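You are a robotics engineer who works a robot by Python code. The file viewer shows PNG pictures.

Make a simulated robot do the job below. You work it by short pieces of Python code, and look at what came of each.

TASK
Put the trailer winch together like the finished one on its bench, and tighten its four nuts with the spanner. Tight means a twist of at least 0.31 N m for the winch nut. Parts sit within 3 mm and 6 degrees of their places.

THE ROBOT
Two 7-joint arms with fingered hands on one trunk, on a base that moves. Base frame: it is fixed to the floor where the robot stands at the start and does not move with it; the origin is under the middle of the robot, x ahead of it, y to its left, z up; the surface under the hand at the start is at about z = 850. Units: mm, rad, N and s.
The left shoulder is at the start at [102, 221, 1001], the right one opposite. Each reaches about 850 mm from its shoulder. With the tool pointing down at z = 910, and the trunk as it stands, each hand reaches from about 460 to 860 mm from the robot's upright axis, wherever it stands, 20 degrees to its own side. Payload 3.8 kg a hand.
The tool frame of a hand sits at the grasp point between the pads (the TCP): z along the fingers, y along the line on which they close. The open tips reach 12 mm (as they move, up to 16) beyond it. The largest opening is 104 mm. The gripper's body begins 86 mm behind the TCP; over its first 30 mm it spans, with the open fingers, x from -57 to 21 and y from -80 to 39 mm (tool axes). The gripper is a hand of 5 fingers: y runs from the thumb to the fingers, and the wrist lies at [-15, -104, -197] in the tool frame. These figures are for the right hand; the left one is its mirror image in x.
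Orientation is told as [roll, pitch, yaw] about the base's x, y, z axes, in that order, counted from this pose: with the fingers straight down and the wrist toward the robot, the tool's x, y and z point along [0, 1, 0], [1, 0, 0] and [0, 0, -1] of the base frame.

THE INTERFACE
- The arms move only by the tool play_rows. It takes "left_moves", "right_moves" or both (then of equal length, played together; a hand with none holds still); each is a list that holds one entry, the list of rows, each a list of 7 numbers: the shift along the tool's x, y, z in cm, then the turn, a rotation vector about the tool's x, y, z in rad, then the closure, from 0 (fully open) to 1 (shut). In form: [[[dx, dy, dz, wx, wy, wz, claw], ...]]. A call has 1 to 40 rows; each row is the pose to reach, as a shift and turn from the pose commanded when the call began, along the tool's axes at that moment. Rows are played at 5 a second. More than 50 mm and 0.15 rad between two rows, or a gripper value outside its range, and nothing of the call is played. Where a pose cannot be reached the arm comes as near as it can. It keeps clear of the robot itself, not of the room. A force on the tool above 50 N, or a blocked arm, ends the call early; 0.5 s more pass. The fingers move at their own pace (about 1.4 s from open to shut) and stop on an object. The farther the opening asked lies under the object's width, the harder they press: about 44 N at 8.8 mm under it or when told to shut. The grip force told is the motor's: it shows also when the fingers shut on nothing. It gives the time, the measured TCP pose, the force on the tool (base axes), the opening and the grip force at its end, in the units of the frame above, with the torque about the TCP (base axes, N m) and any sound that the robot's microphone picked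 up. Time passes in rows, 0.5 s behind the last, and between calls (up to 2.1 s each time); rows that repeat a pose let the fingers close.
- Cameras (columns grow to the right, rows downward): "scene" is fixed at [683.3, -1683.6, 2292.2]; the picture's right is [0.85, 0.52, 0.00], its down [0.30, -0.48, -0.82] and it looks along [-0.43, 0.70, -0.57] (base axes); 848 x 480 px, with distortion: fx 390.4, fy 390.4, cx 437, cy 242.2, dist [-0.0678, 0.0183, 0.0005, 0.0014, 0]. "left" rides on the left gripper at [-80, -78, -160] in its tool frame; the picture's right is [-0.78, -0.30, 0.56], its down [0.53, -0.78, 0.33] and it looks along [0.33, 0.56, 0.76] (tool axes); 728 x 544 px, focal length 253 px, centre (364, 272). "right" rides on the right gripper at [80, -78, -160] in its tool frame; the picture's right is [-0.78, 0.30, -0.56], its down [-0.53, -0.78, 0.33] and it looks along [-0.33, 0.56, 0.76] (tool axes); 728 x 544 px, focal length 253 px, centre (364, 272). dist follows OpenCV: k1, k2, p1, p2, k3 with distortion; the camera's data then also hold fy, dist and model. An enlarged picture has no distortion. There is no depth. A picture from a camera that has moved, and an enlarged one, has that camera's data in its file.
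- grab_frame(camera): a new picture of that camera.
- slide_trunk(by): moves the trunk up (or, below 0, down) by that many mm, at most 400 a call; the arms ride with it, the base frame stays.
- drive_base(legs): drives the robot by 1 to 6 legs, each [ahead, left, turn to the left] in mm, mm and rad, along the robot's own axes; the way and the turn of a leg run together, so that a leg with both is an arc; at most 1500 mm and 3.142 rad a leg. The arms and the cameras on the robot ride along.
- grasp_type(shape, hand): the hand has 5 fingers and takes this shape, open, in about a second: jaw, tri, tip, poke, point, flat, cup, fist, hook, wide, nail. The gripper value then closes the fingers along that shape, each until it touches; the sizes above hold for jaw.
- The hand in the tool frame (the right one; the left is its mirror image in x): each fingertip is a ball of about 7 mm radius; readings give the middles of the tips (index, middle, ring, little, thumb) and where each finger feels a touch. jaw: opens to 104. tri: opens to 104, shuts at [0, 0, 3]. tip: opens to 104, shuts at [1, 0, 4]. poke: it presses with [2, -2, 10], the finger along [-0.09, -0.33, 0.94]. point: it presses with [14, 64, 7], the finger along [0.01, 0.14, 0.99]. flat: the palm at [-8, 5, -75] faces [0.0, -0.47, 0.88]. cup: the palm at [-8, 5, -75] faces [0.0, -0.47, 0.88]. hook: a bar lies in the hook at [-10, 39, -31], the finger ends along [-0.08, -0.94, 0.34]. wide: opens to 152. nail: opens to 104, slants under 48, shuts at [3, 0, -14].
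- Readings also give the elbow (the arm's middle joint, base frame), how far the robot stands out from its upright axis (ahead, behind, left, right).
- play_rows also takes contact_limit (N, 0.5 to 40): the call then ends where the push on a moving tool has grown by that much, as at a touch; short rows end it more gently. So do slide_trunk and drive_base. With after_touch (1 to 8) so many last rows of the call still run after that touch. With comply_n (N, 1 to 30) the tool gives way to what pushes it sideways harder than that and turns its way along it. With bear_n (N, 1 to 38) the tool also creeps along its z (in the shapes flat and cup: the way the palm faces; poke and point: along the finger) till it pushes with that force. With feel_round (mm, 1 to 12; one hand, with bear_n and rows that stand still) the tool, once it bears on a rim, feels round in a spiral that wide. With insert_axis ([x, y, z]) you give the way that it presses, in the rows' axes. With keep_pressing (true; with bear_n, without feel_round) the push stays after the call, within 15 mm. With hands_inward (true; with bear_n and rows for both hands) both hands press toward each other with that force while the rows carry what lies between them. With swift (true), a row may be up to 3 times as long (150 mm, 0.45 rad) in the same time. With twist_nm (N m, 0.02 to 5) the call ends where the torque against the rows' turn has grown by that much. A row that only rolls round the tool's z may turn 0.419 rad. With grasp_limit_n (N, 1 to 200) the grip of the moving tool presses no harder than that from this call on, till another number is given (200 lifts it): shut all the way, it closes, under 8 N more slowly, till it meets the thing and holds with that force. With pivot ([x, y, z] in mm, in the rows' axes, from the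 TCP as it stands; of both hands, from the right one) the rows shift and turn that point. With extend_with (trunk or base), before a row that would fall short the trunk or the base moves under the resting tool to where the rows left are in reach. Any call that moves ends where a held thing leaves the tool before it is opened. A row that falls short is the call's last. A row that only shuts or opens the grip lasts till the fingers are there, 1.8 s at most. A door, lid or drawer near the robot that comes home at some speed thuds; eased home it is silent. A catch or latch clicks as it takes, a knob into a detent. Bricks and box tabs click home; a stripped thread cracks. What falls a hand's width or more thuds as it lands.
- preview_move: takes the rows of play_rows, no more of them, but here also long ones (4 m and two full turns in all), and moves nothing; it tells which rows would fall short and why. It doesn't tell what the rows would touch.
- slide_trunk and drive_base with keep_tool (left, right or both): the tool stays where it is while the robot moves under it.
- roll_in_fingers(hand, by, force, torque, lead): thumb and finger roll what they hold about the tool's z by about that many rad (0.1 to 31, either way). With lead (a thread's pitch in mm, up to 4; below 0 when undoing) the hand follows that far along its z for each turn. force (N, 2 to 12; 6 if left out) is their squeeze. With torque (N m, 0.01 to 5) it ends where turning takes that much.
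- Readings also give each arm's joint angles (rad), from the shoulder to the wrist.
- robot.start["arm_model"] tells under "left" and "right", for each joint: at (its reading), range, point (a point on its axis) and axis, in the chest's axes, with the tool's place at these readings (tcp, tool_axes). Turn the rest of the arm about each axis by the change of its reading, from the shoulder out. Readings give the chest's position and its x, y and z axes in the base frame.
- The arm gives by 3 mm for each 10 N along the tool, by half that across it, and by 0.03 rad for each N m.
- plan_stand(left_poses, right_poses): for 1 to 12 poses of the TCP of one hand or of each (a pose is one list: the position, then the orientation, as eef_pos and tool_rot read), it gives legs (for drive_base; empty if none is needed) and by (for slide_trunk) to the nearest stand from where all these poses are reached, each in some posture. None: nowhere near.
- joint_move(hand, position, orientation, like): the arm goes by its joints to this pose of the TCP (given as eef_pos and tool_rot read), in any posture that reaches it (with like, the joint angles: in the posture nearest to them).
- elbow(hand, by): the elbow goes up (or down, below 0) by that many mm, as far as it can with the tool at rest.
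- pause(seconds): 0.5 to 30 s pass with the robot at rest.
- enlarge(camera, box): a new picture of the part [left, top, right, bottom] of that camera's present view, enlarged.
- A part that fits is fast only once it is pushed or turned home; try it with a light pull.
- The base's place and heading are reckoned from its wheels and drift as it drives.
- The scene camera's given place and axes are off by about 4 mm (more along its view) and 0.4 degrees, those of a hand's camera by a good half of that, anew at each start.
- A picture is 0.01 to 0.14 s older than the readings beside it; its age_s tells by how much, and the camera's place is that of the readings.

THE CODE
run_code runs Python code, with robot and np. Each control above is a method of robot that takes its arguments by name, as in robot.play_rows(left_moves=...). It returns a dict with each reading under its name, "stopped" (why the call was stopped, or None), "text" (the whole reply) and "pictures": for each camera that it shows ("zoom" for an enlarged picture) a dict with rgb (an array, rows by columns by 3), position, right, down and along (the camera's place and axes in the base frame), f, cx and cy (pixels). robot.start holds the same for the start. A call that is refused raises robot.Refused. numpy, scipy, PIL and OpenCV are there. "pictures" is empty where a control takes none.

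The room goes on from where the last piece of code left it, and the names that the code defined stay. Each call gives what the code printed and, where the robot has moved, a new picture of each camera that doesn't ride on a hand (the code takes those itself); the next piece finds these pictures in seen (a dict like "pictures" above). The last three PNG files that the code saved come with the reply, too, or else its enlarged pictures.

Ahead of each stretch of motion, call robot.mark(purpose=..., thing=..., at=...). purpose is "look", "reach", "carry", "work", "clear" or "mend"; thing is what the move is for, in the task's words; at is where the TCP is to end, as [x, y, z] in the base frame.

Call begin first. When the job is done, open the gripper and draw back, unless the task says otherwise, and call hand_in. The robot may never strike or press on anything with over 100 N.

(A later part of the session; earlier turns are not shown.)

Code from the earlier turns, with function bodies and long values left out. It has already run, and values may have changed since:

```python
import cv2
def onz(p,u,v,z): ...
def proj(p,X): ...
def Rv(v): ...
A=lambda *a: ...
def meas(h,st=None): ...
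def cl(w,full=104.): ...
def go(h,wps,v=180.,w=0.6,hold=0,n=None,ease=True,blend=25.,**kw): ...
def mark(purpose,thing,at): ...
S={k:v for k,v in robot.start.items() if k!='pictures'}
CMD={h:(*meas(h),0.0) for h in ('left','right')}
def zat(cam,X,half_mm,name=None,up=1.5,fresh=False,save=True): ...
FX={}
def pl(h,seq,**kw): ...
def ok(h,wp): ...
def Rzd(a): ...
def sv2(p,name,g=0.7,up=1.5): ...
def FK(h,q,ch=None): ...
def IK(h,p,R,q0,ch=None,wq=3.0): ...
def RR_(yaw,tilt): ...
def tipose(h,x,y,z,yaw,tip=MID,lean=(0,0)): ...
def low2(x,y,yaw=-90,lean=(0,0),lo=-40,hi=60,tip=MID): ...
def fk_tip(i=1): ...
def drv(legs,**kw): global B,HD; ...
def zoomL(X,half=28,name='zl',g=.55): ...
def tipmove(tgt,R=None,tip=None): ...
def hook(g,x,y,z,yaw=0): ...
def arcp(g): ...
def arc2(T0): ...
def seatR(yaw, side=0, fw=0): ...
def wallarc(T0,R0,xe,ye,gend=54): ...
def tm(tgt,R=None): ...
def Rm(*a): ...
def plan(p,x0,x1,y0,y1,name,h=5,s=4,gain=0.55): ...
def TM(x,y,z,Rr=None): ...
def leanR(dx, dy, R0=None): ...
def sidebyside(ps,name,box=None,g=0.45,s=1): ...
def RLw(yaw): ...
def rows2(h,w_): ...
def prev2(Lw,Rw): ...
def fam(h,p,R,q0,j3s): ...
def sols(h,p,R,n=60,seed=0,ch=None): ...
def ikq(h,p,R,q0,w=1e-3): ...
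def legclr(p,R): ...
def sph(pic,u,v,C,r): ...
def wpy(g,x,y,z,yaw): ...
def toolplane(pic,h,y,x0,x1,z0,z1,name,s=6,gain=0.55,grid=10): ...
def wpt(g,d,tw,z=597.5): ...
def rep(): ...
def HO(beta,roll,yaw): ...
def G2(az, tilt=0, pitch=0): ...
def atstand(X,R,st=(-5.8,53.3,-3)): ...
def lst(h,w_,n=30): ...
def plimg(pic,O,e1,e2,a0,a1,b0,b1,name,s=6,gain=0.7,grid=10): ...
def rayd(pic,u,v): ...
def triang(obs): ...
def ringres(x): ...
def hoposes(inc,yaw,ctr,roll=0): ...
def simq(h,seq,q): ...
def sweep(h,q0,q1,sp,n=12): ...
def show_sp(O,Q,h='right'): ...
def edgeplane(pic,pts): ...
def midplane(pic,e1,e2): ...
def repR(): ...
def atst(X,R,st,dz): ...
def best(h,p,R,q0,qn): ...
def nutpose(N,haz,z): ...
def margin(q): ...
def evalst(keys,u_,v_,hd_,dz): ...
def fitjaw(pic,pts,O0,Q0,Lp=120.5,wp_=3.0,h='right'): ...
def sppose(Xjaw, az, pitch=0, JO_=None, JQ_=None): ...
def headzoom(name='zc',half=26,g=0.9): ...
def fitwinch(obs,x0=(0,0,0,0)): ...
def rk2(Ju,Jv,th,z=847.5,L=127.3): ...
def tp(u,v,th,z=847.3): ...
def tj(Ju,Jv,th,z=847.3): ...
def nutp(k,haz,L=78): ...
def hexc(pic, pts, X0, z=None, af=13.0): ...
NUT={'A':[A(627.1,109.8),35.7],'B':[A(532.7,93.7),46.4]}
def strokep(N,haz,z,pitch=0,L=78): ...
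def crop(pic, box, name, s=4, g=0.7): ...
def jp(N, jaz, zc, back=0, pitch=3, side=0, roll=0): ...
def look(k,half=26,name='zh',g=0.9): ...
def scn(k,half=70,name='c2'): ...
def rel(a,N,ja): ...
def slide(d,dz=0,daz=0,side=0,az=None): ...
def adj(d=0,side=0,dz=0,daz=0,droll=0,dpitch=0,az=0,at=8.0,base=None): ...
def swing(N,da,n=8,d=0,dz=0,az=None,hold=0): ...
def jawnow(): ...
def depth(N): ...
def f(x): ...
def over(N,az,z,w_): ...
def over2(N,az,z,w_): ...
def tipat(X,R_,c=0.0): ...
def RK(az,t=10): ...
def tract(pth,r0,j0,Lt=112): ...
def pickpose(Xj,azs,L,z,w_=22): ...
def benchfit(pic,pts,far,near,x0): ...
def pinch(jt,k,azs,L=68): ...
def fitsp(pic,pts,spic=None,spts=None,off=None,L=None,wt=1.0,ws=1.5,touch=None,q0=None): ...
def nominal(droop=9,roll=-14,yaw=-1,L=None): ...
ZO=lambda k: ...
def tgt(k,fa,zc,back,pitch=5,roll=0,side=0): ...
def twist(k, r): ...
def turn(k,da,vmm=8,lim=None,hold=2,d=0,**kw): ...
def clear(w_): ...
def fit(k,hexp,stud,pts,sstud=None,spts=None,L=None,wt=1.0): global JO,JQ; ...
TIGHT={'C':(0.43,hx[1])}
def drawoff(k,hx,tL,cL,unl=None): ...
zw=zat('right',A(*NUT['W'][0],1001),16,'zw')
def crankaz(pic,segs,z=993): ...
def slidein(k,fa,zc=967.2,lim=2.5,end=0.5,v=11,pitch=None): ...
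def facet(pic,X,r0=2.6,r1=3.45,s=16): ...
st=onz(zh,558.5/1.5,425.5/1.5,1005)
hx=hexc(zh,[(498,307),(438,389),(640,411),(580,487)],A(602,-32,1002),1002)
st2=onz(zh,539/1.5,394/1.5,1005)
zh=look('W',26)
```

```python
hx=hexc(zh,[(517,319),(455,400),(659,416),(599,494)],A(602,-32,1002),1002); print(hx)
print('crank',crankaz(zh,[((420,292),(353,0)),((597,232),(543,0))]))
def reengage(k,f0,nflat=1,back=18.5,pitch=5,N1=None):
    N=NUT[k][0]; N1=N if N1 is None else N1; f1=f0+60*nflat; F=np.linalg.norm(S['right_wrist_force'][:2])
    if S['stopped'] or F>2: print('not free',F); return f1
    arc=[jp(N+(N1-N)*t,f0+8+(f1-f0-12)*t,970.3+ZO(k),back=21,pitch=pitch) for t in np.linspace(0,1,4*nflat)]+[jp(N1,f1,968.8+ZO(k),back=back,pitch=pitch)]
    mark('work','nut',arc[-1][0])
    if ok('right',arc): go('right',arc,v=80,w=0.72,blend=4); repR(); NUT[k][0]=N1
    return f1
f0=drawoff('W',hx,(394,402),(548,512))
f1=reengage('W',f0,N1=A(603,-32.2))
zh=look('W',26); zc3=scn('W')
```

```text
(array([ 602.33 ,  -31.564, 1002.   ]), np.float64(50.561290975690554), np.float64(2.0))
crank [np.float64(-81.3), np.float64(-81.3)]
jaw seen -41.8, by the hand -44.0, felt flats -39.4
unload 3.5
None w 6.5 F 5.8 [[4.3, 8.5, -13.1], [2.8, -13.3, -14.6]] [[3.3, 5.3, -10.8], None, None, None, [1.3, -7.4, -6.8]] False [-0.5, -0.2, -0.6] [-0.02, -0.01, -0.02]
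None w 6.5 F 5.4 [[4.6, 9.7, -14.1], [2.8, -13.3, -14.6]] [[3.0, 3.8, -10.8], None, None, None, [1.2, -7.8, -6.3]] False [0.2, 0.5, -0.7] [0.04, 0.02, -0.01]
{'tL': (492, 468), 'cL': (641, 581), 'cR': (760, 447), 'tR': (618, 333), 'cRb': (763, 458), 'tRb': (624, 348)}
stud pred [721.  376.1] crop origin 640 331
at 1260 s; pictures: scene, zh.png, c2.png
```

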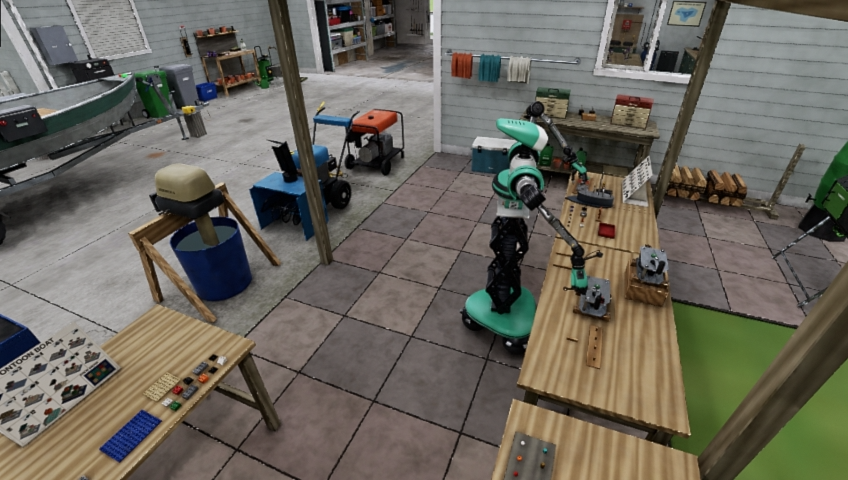

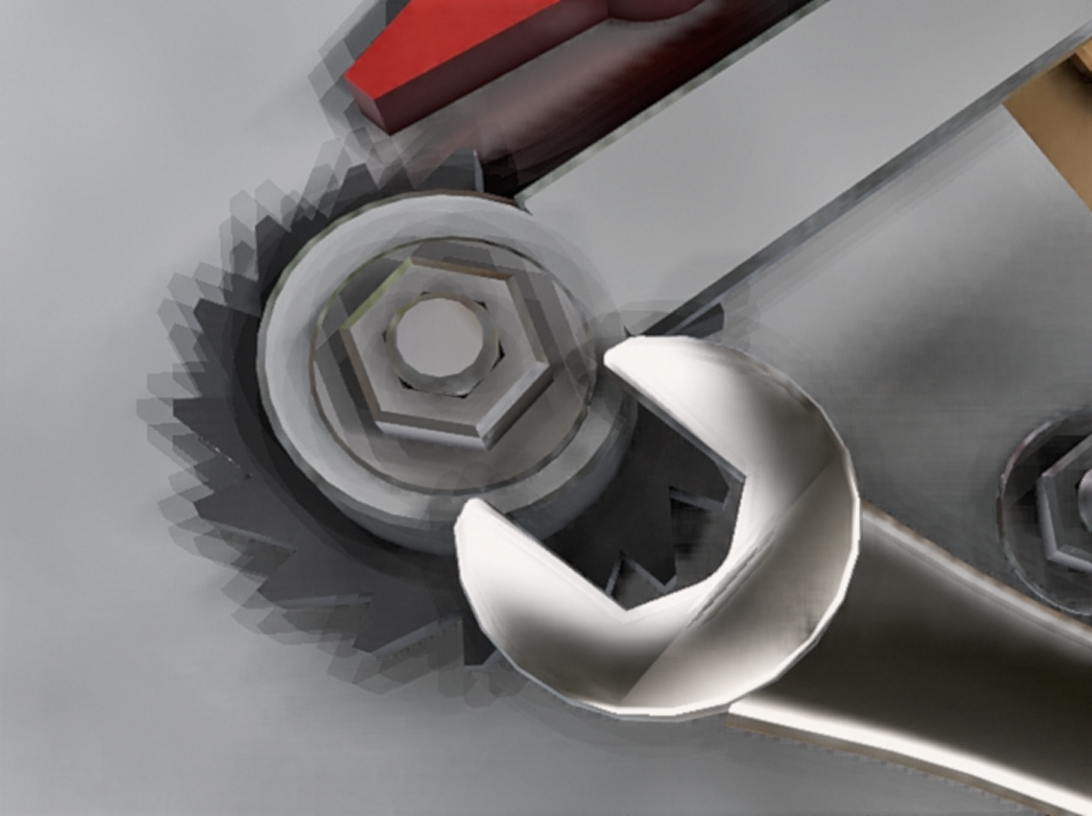

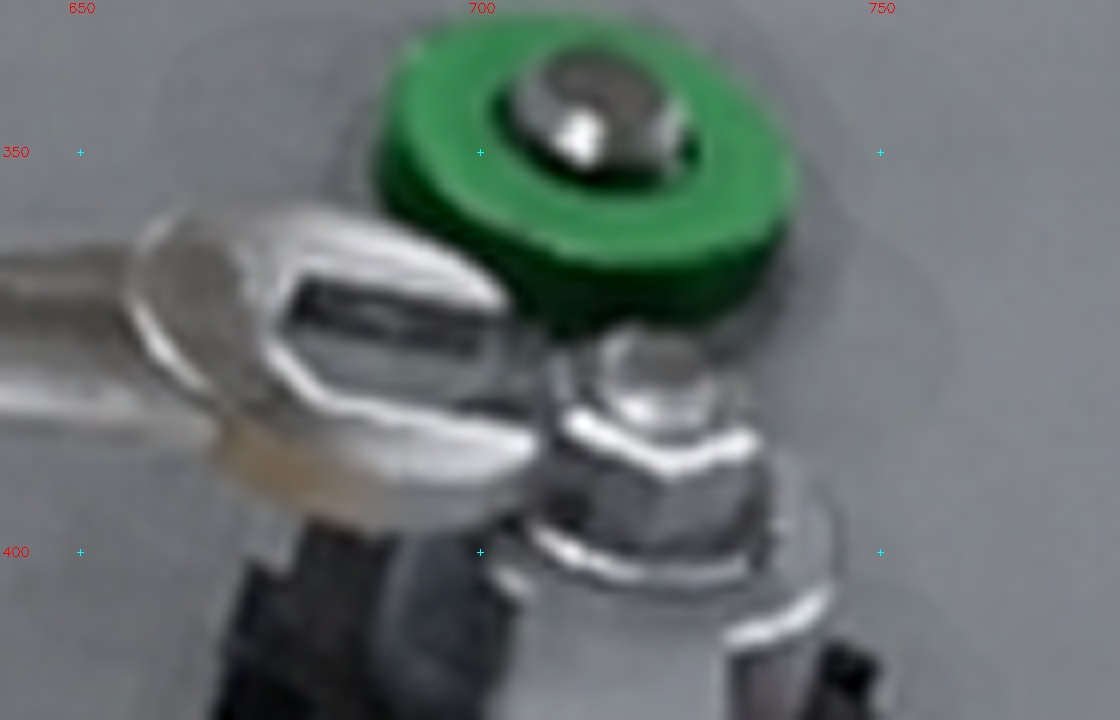

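```python
print('crank',crankaz(zh,[((527,197),(828,0)),((655,323),(1092,28))]))
fa=fit('W',[(409,256),(514,272),(553,363),(483,438),(376,424),(338,330)],(440,337),dict(tL=(474,499),cL=(627,611),cR=(747,477),cRb=(742,486),tR=(605,357),tRb=(607,372)),(721.5,375),dict(tL=(703.5,369.5),cL=(677.5,365.5),tR=(707,384.5),cR=(681,380)))
J,jz=jawnow()
if abs(jz-fa)<4 and abs(J[2]-1003)<4: slidein('W',0.5*(fa+f1),zc=967.2)
zh=look('W',26)
```

```text
crank [np.float64(-81.5), np.float64(-82.1)]
res [ 0.4 -1.4 -1.8 -0.6 -1.8 -1.3  2.8 -1.  -1.7  1.7  1.   0.4 -2.  -0.4 -0.5 -1.4 -1.9  0.3 -0.6 -0.4  2.5  1.   0.3  0.2  2.2] off [18.9 -7.3]
jaw in tool [69.9 -3.7  8.7] droop 15.0 yaw -1.5 roll -18.3
world jaw [ 584.6  -36.8 1002.8] jaw az 20.4  jaw pitch(down) 5.3  jaw roll(left up) -1.7
nut [ 602.4  -30.6 1002. ] visible edges 52.2 felt 22.2 res 1.7 stud [ 602.6  -30.5 1005. ]
tL [  -8.8    7.6 1001.7] tLb [ -9.2   7.5 997.3] tR [  -9.1   -6.2 1002.1] tRb [ -9.6  -6.3 997.7] cL [ -22.6    7.9 1002.9] cR [ -22.9   -5.7 1003.3] 
back -18.9 side 0.5 dz -0.8 daz 1.0 roll -1.7 pitch 5.3
moved [17.7 -2.2 -2.6]
None w 6.5 F 6.1 [[4.6, 9.7, -14.1], [2.8, -13.3, -14.6]] [[2.7, 4.3, -11.1], None, None, None, [0.5, -7.8, -7.1]] False [0.0, -0.9, -0.9] [0.01, 0.0, -0.01]
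{'tL': (398, 399), 'cL': (548, 514), 'cR': (669, 378), 'tR': (526, 262), 'cRb': (673, 387), 'tRb': (534, 274)}
at 1262 s; pictures: scene, zh.png
```

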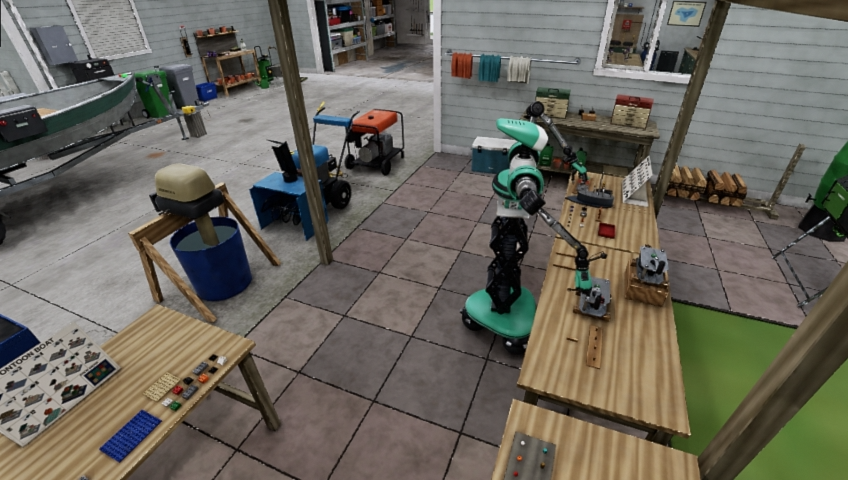

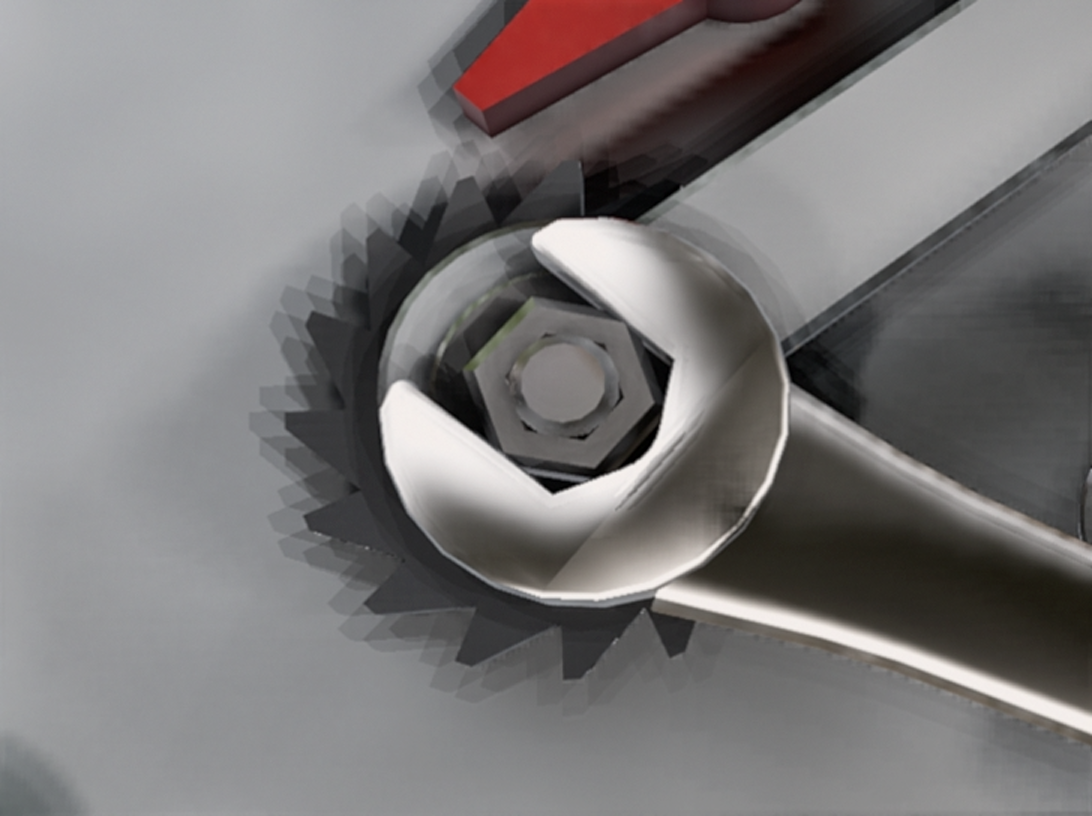

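```python
st=onz(zh,563/1.5,383/1.5,1005); hx=hexc(zh,[(530,297),(463,370),(600,478),(664,404)],A(602,-32,1002),1002); print(st,hx)
NUT['W'][0]=0.5*(st[:2]+hx[0][:2])
print('crank',crankaz(zh,[((640,219),(966,0)),((797,341),(1092,123))]))
print('ratchet teeth az',[np.degrees(np.arctan2(*(onz(zh,u/1.5,v/1.5,976)-A(*NUT['W'][0],0))[1::-1])).round(1) for u,v in [(285,414),(305,519),(364,605),(455,659),(563,678)]])
zm=zat('scene',A(*FX['m_pin'][:2],1100)+A(10,-40,0),60,'zm')
zo=zat('scene',A(612,-80,1000),60,'zo')
```

```text
[ 603.022  -32.345 1005.   ] (array([ 603.016,  -32.352, 1002.   ]), np.float64(51.615401803074974), np.float64(3.1))
crank [np.float64(-81.8), np.float64(-80.7)]
ratchet teeth az [np.float64(60.3), np.float64(82.7), np.float64(104.3), np.float64(126.1), np.float64(148.8)]
at 1262 s; pictures: zm.png, zo.png
```

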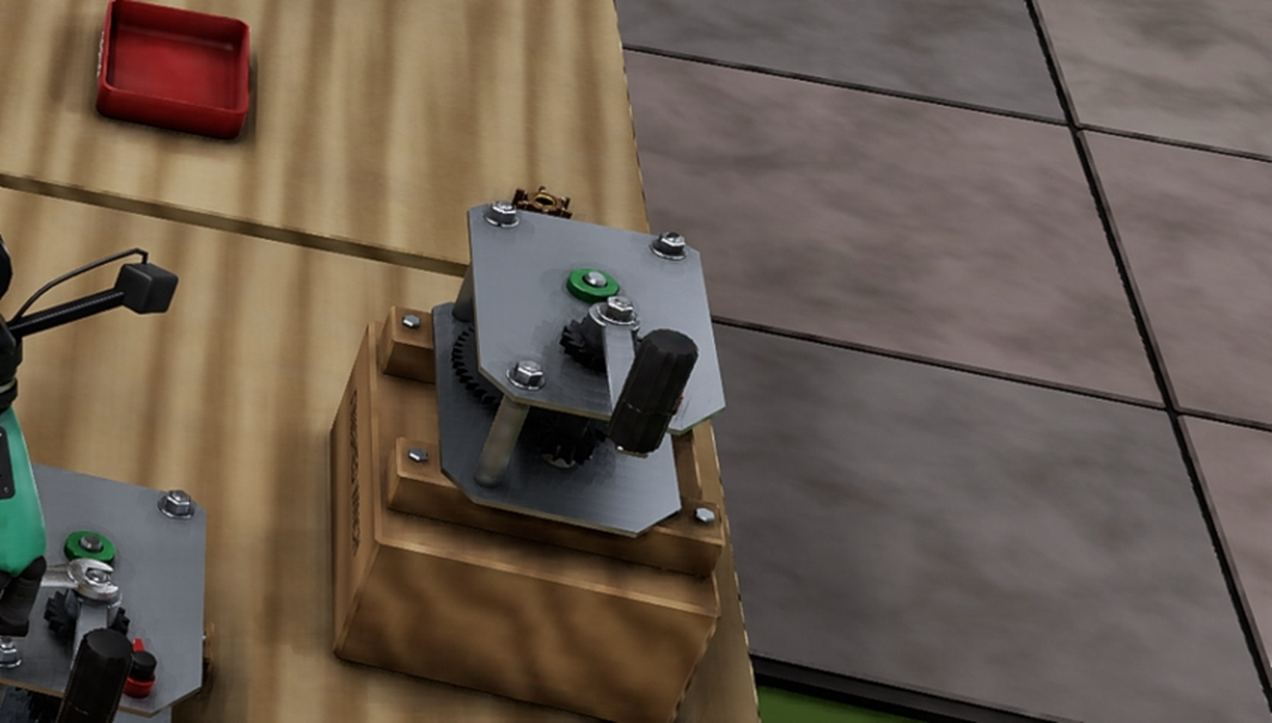

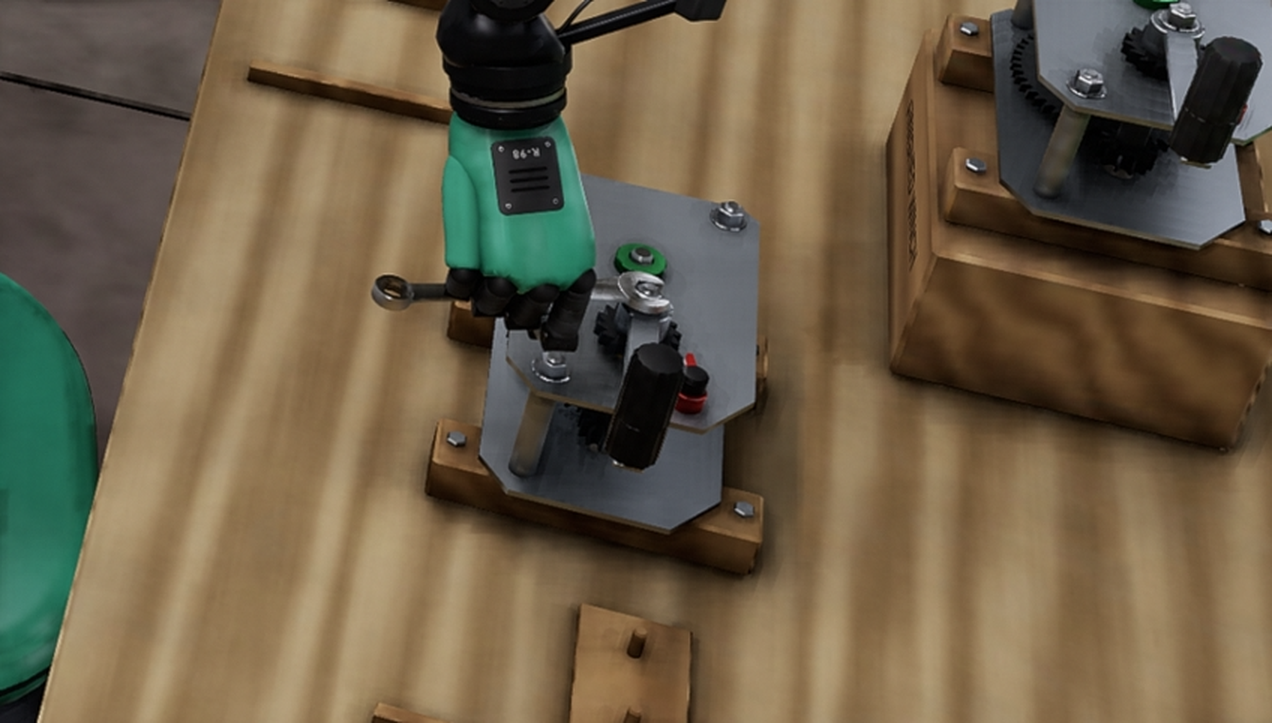

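```python
turn('W',-72,vmm=24,lim=6.0,hold=3,d=0.5)
zh=look('W',26)
```

```text
t 1266.5 line az -36.5 R 71.3 F [-3.66 -3.46 -0.48] mean Mz -0.01 twist 0.344 (force part 0.354) radial -0.9 heard None 
None w 4.6 F 5.1 [[4.0, 8.4, -13.3], [3.4, -7.7, -17.6]] [[1.6, 3.6, -8.9], None, None, None, [-0.6, -1.6, -9.5]] False [-2.4, -1.8, -0.7] [0.06, -0.01, -0.01]
{'tL': (402, 387), 'cL': (550, 500), 'cR': (669, 365), 'tR': (528, 251), 'cRb': (673, 375), 'tRb': (535, 264)}
at 1267 s; pictures: scene, zh.png
```

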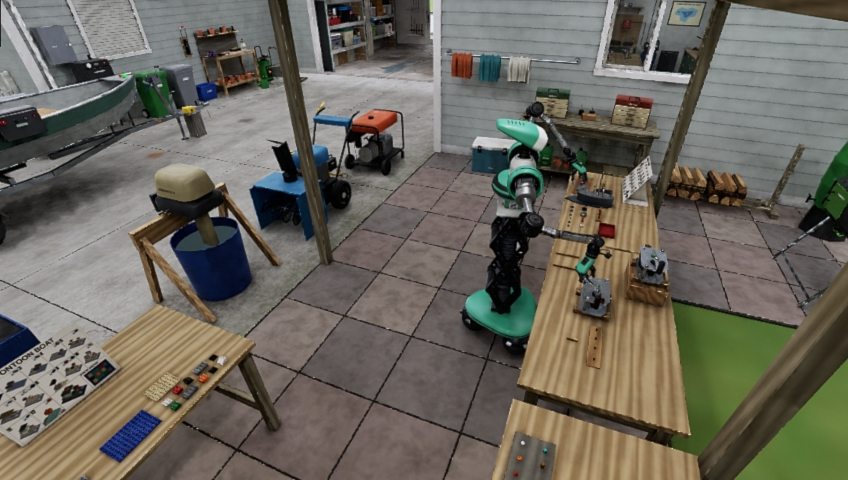

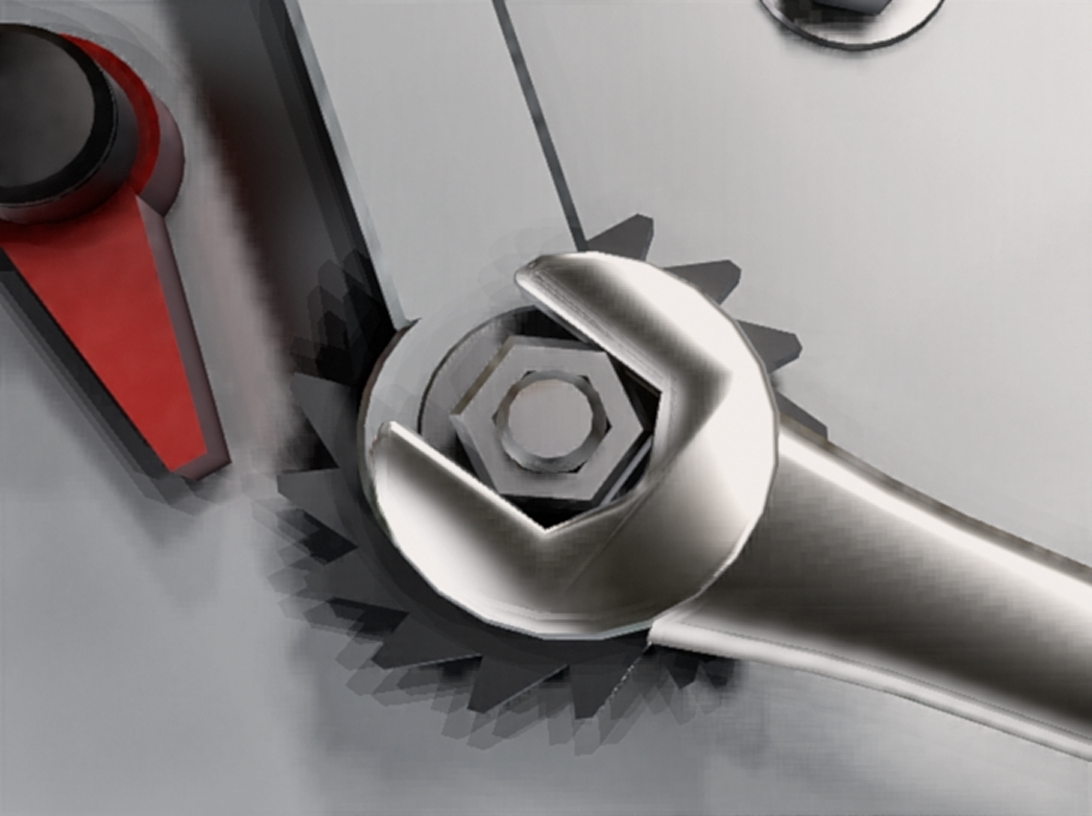

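```python
hx=hexc(zh,[(508,334),(450,416),(653,435),(599,509)],A(602,-32,1002),1002); print(hx)
print('crank',crankaz(zh,[((402,318),(297,0)),((578,247),(495,0))]))
p,R=meas('right')[:2]
zf=zat('right',p+R@A(3,-2,-10),22,'zf',save=False); sv2(zf,'zf',0.6)
zc4=zat('scene',p+R@A(3,-2,-10),60,'zc4',save=False); crop(zc4,(470,230,800,450),'c2',s=3.6,g=0.8)
print(R.round(2),p)
```

```text
(array([ 603.308,  -30.774, 1002.   ]), np.float64(44.4402501519697), np.float64(3.9))
crank [np.float64(-83.2), np.float64(-83.0)]
[[ 0.73 -0.59  0.34]
 [-0.67 -0.73  0.16]
 [ 0.15 -0.35 -0.93]] [545.7  10.1 997.3]
at 1267 s; pictures: zf.png, c2.png
```

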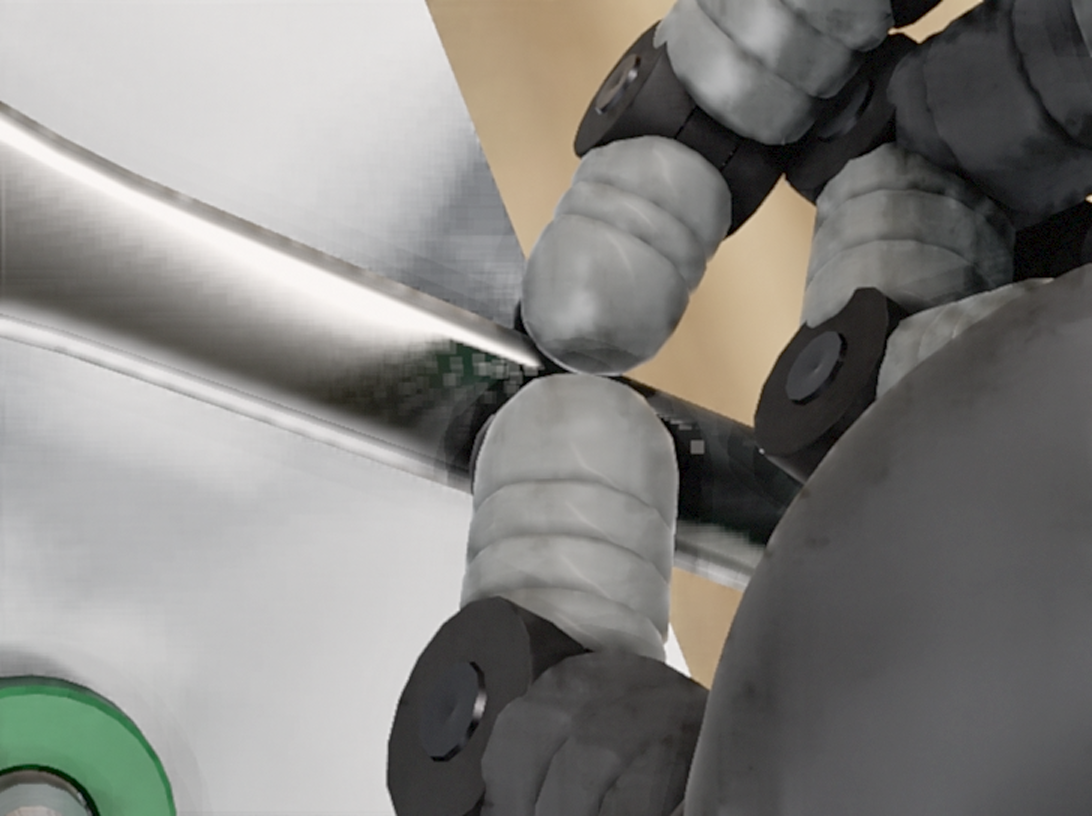

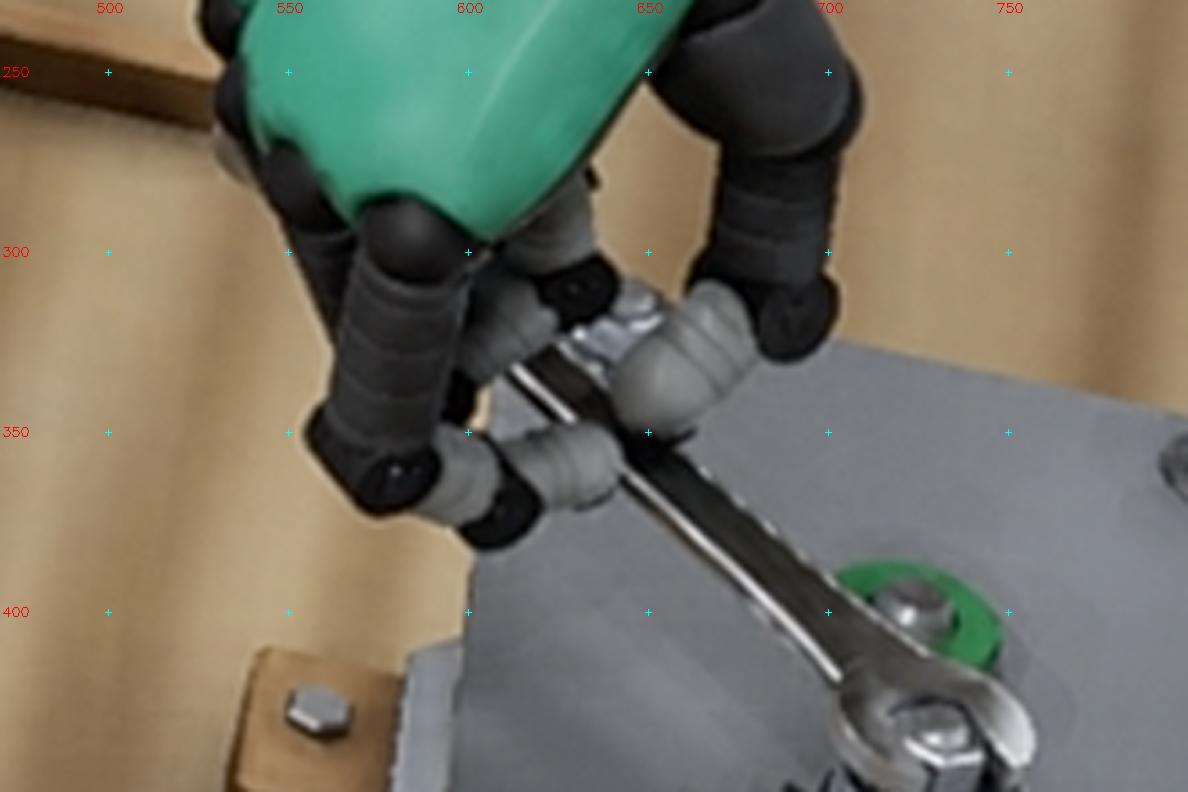

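```python
NUT['W']=[hx[0][:2],hx[1]]
p0,R0,c0=CMD['right']; N=A(*NUT['W'][0],0)+(p0-meas('right')[0])*A(1,1,0)
sh=(N-p0)*A(1,1,0); sh/=np.linalg.norm(sh)
ic0=A(3,3.6,-8.5); X0=p0+R0@ic0
seq=[]
ws=[2,3,4.5,6,7.5,9,10.5,12,12.5,12.5,12.5,12.5,12.5]
cs=[0.7,1.5,2.4,3.2,4.0,4.8,5.3,5.4,5.4,5.4,5.4,5.4,5.4]
rl=[0,0,0,0,0,0,0,1,4,8,12,16,16]
an=np.cumsum([1.2,1.0,0.8,0.7,0.7,0.7,0.7,0.7,0.6,0.6,0.6,0.6,0.0])
for w_,c_,r_,a_ in zip(ws,cs,rl,an):
    R1=Rv(sh*np.radians(-r_))@R0; P=X0-R1@(ic0+A(0,c_,0)); T_=Rzd(-a_)
    seq.append((N+T_@(P-N),T_@R1,cl(w_)))
print(seq[-1][1].round(2),seq[-1][0].round(1),an[-1])
mark('mend','spanner',seq[-1][0])
if ok('right',seq):
    r=pl('right',seq+[seq[-1]],contact_limit=5.5); twist('W',r); repR()
p,R=meas('right')[:2]
zf=zat('right',p+R@A(3,-2,-10),22,'zf',save=False); sv2(zf,'zf',0.6)
zc4=zat('scene',p+R@A(3,-2,-10),60,'zc4',save=False); crop(zc4,(470,230,800,450),'c2',s=3.6,g=0.8)
zh=look('W',26)
```

```text
[[ 0.65 -0.74  0.17]
 [-0.74 -0.67 -0.08]
 [ 0.18 -0.08 -0.98]] [557.5  23.1 997.3] 8.9
t 1269.5 line az -46.6 R 69.3 F [-4.01 -6.07 -0.85] mean Mz 0.0 twist 0.491 (force part 0.491) radial 1.7 heard None 
None w 13.3 F 0.1 [[3.6, 14.0, -13.6], [1.8, -14.5, -15.2]] [[0.7, 8.5, -9.1], None, None, None, None] False [-4.5, -5.6, -1.6] [0.04, -0.06, 0.0]
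{'tL': (389, 390), 'cL': (538, 503), 'cR': (658, 368), 'tR': (516, 254), 'cRb': (663, 378), 'tRb': (524, 266)}
at 1270 s; pictures: scene, zf.png, c2.png, zh.png
```

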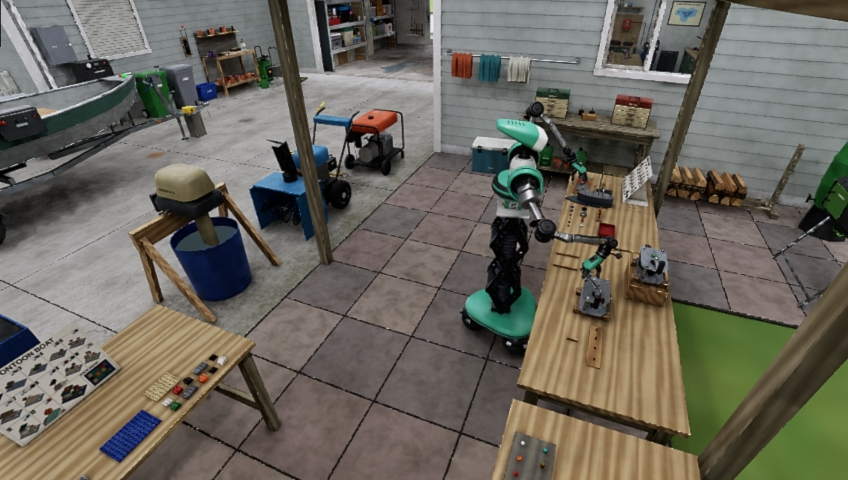

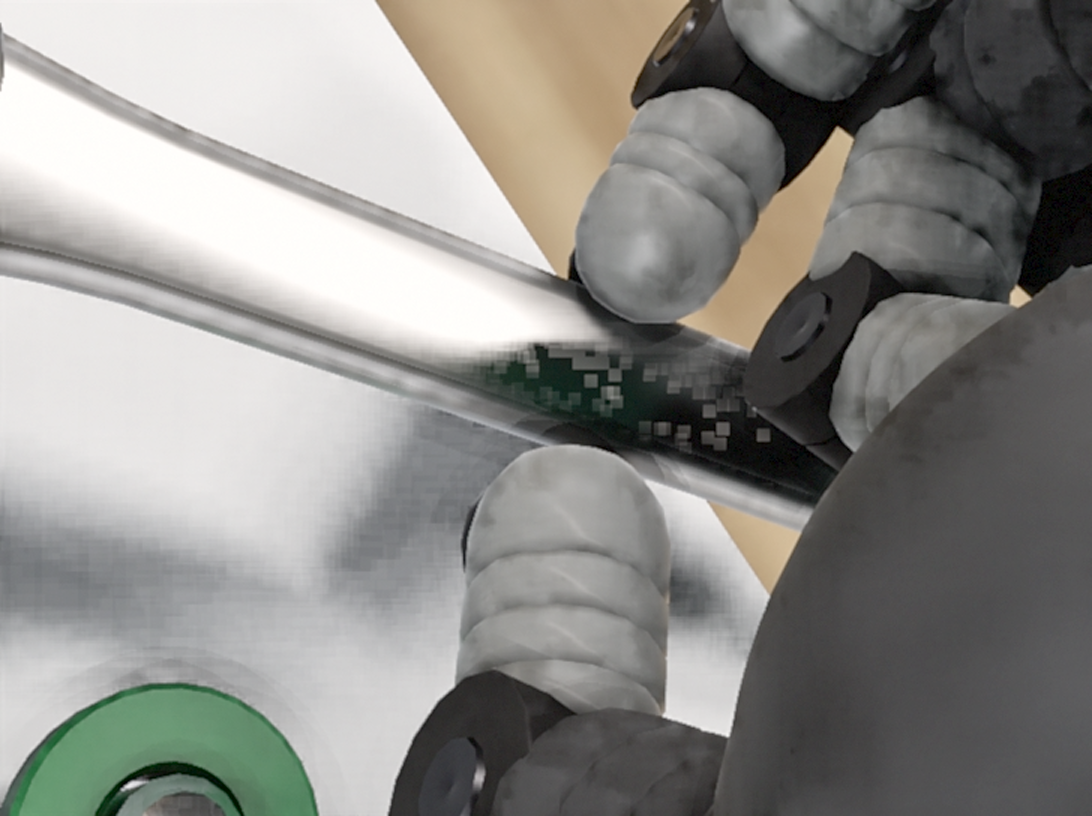

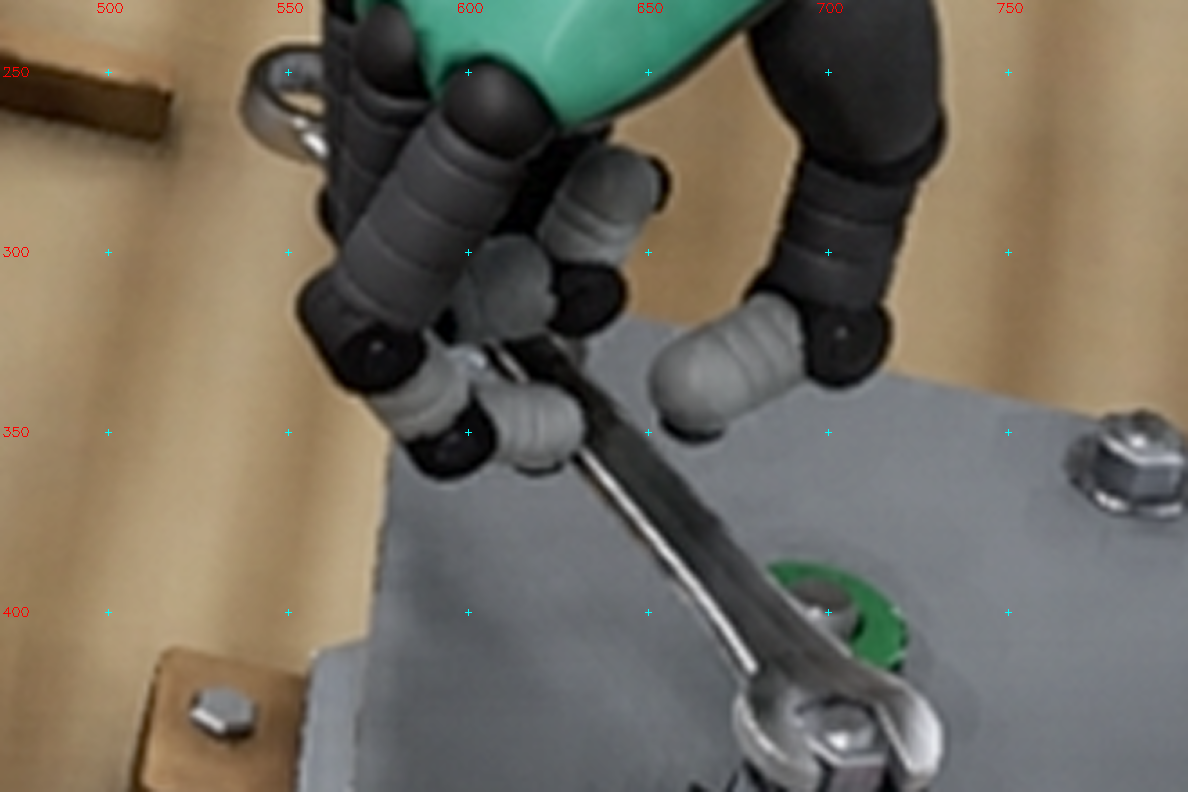

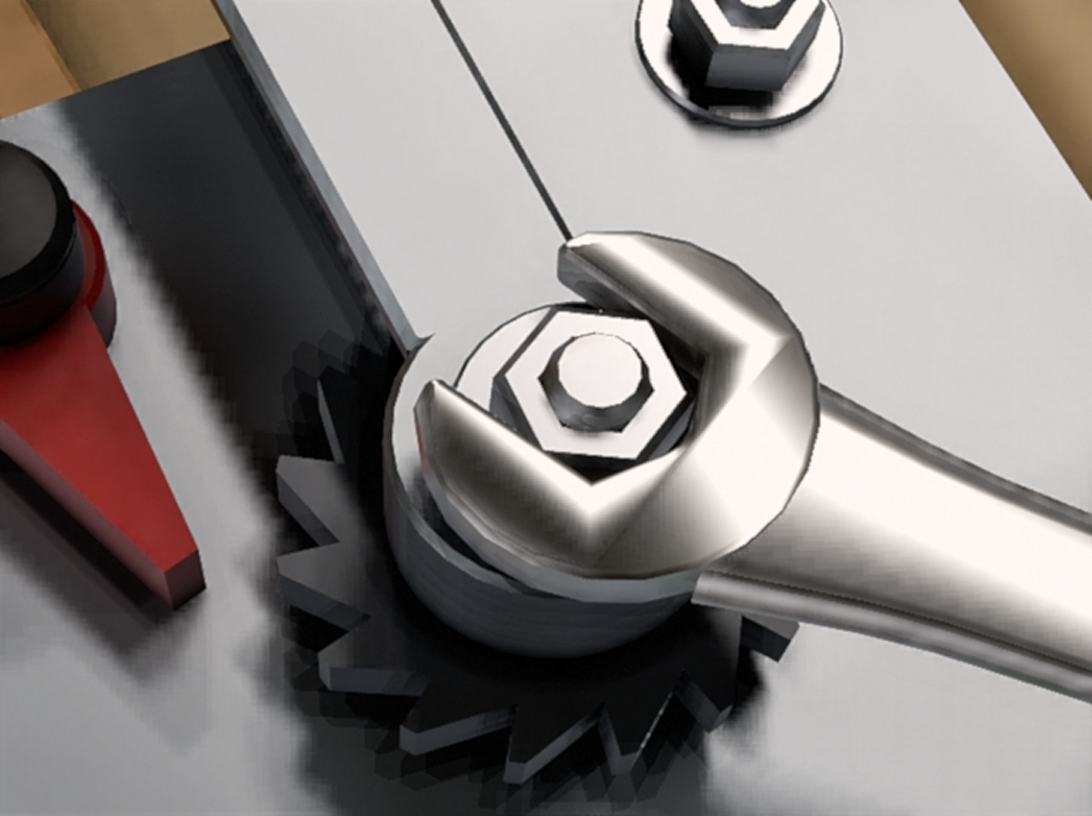

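```python
hx=hexc(zh,[(552,306),(492,381),(693,397),(642,468)],A(602,-32,1002),1002); print(hx); TIGHT['W']=(0.49,hx[1])
p0,R0,c0=CMD['right']; ty=R0[:,1]*A(1,1,0); ty/=np.linalg.norm(ty)
ws=[11.5,10.3,9,7.7,6.5,5,3]; cs=[1.0,1.8,2.5,3.1,3.7,4.3,4.8]
seq=[(p0+ty*c_,R0,cl(w_)) for w_,c_ in zip(ws,cs)]+[(p0+ty*5.2,R0,1.0)]*2
mark('mend','spanner',seq[-1][0])
if ok('right',seq):
    r=pl('right',seq,grasp_limit_n=6.0); twist('W',r); repR()
p,R=meas('right')[:2]
zf=zat('right',p+R@A(3,-2,-10),22,'zf',save=False); sv2(zf,'zf',0.6)
zc4=zat('scene',p+R@A(3,-2,-10),60,'zc4',save=False); crop(zc4,(470,230,800,450),'c2',s=3.6,g=0.8)
zh=look('W',26)
```

```text
(array([ 602.449,  -30.433, 1002.   ]), np.float64(36.76000770672874), np.float64(3.5))
t 1271.9 line az -45.5 R 71.1 F [-1.7 -1.  -0.4] single Mz -0.04 twist 0.096 (force part 0.136) radial -0.5 heard None 
None w 9.8 F 5.9 [[3.6, 11.7, -13.5], [3.5, -12.7, -16.2]] [[3.1, 7.1, -8.6], None, None, None, [0.6, -5.8, -9.0]] False [-1.7, -1.0, -0.4] [-0.02, -0.07, -0.04]
{'tL': (404, 393), 'cL': (553, 507), 'cR': (673, 371), 'tR': (531, 257), 'cRb': (677, 381), 'tRb': (539, 269)}
at 1272 s; pictures: scene, zf.png, c2.png, zh.png
```

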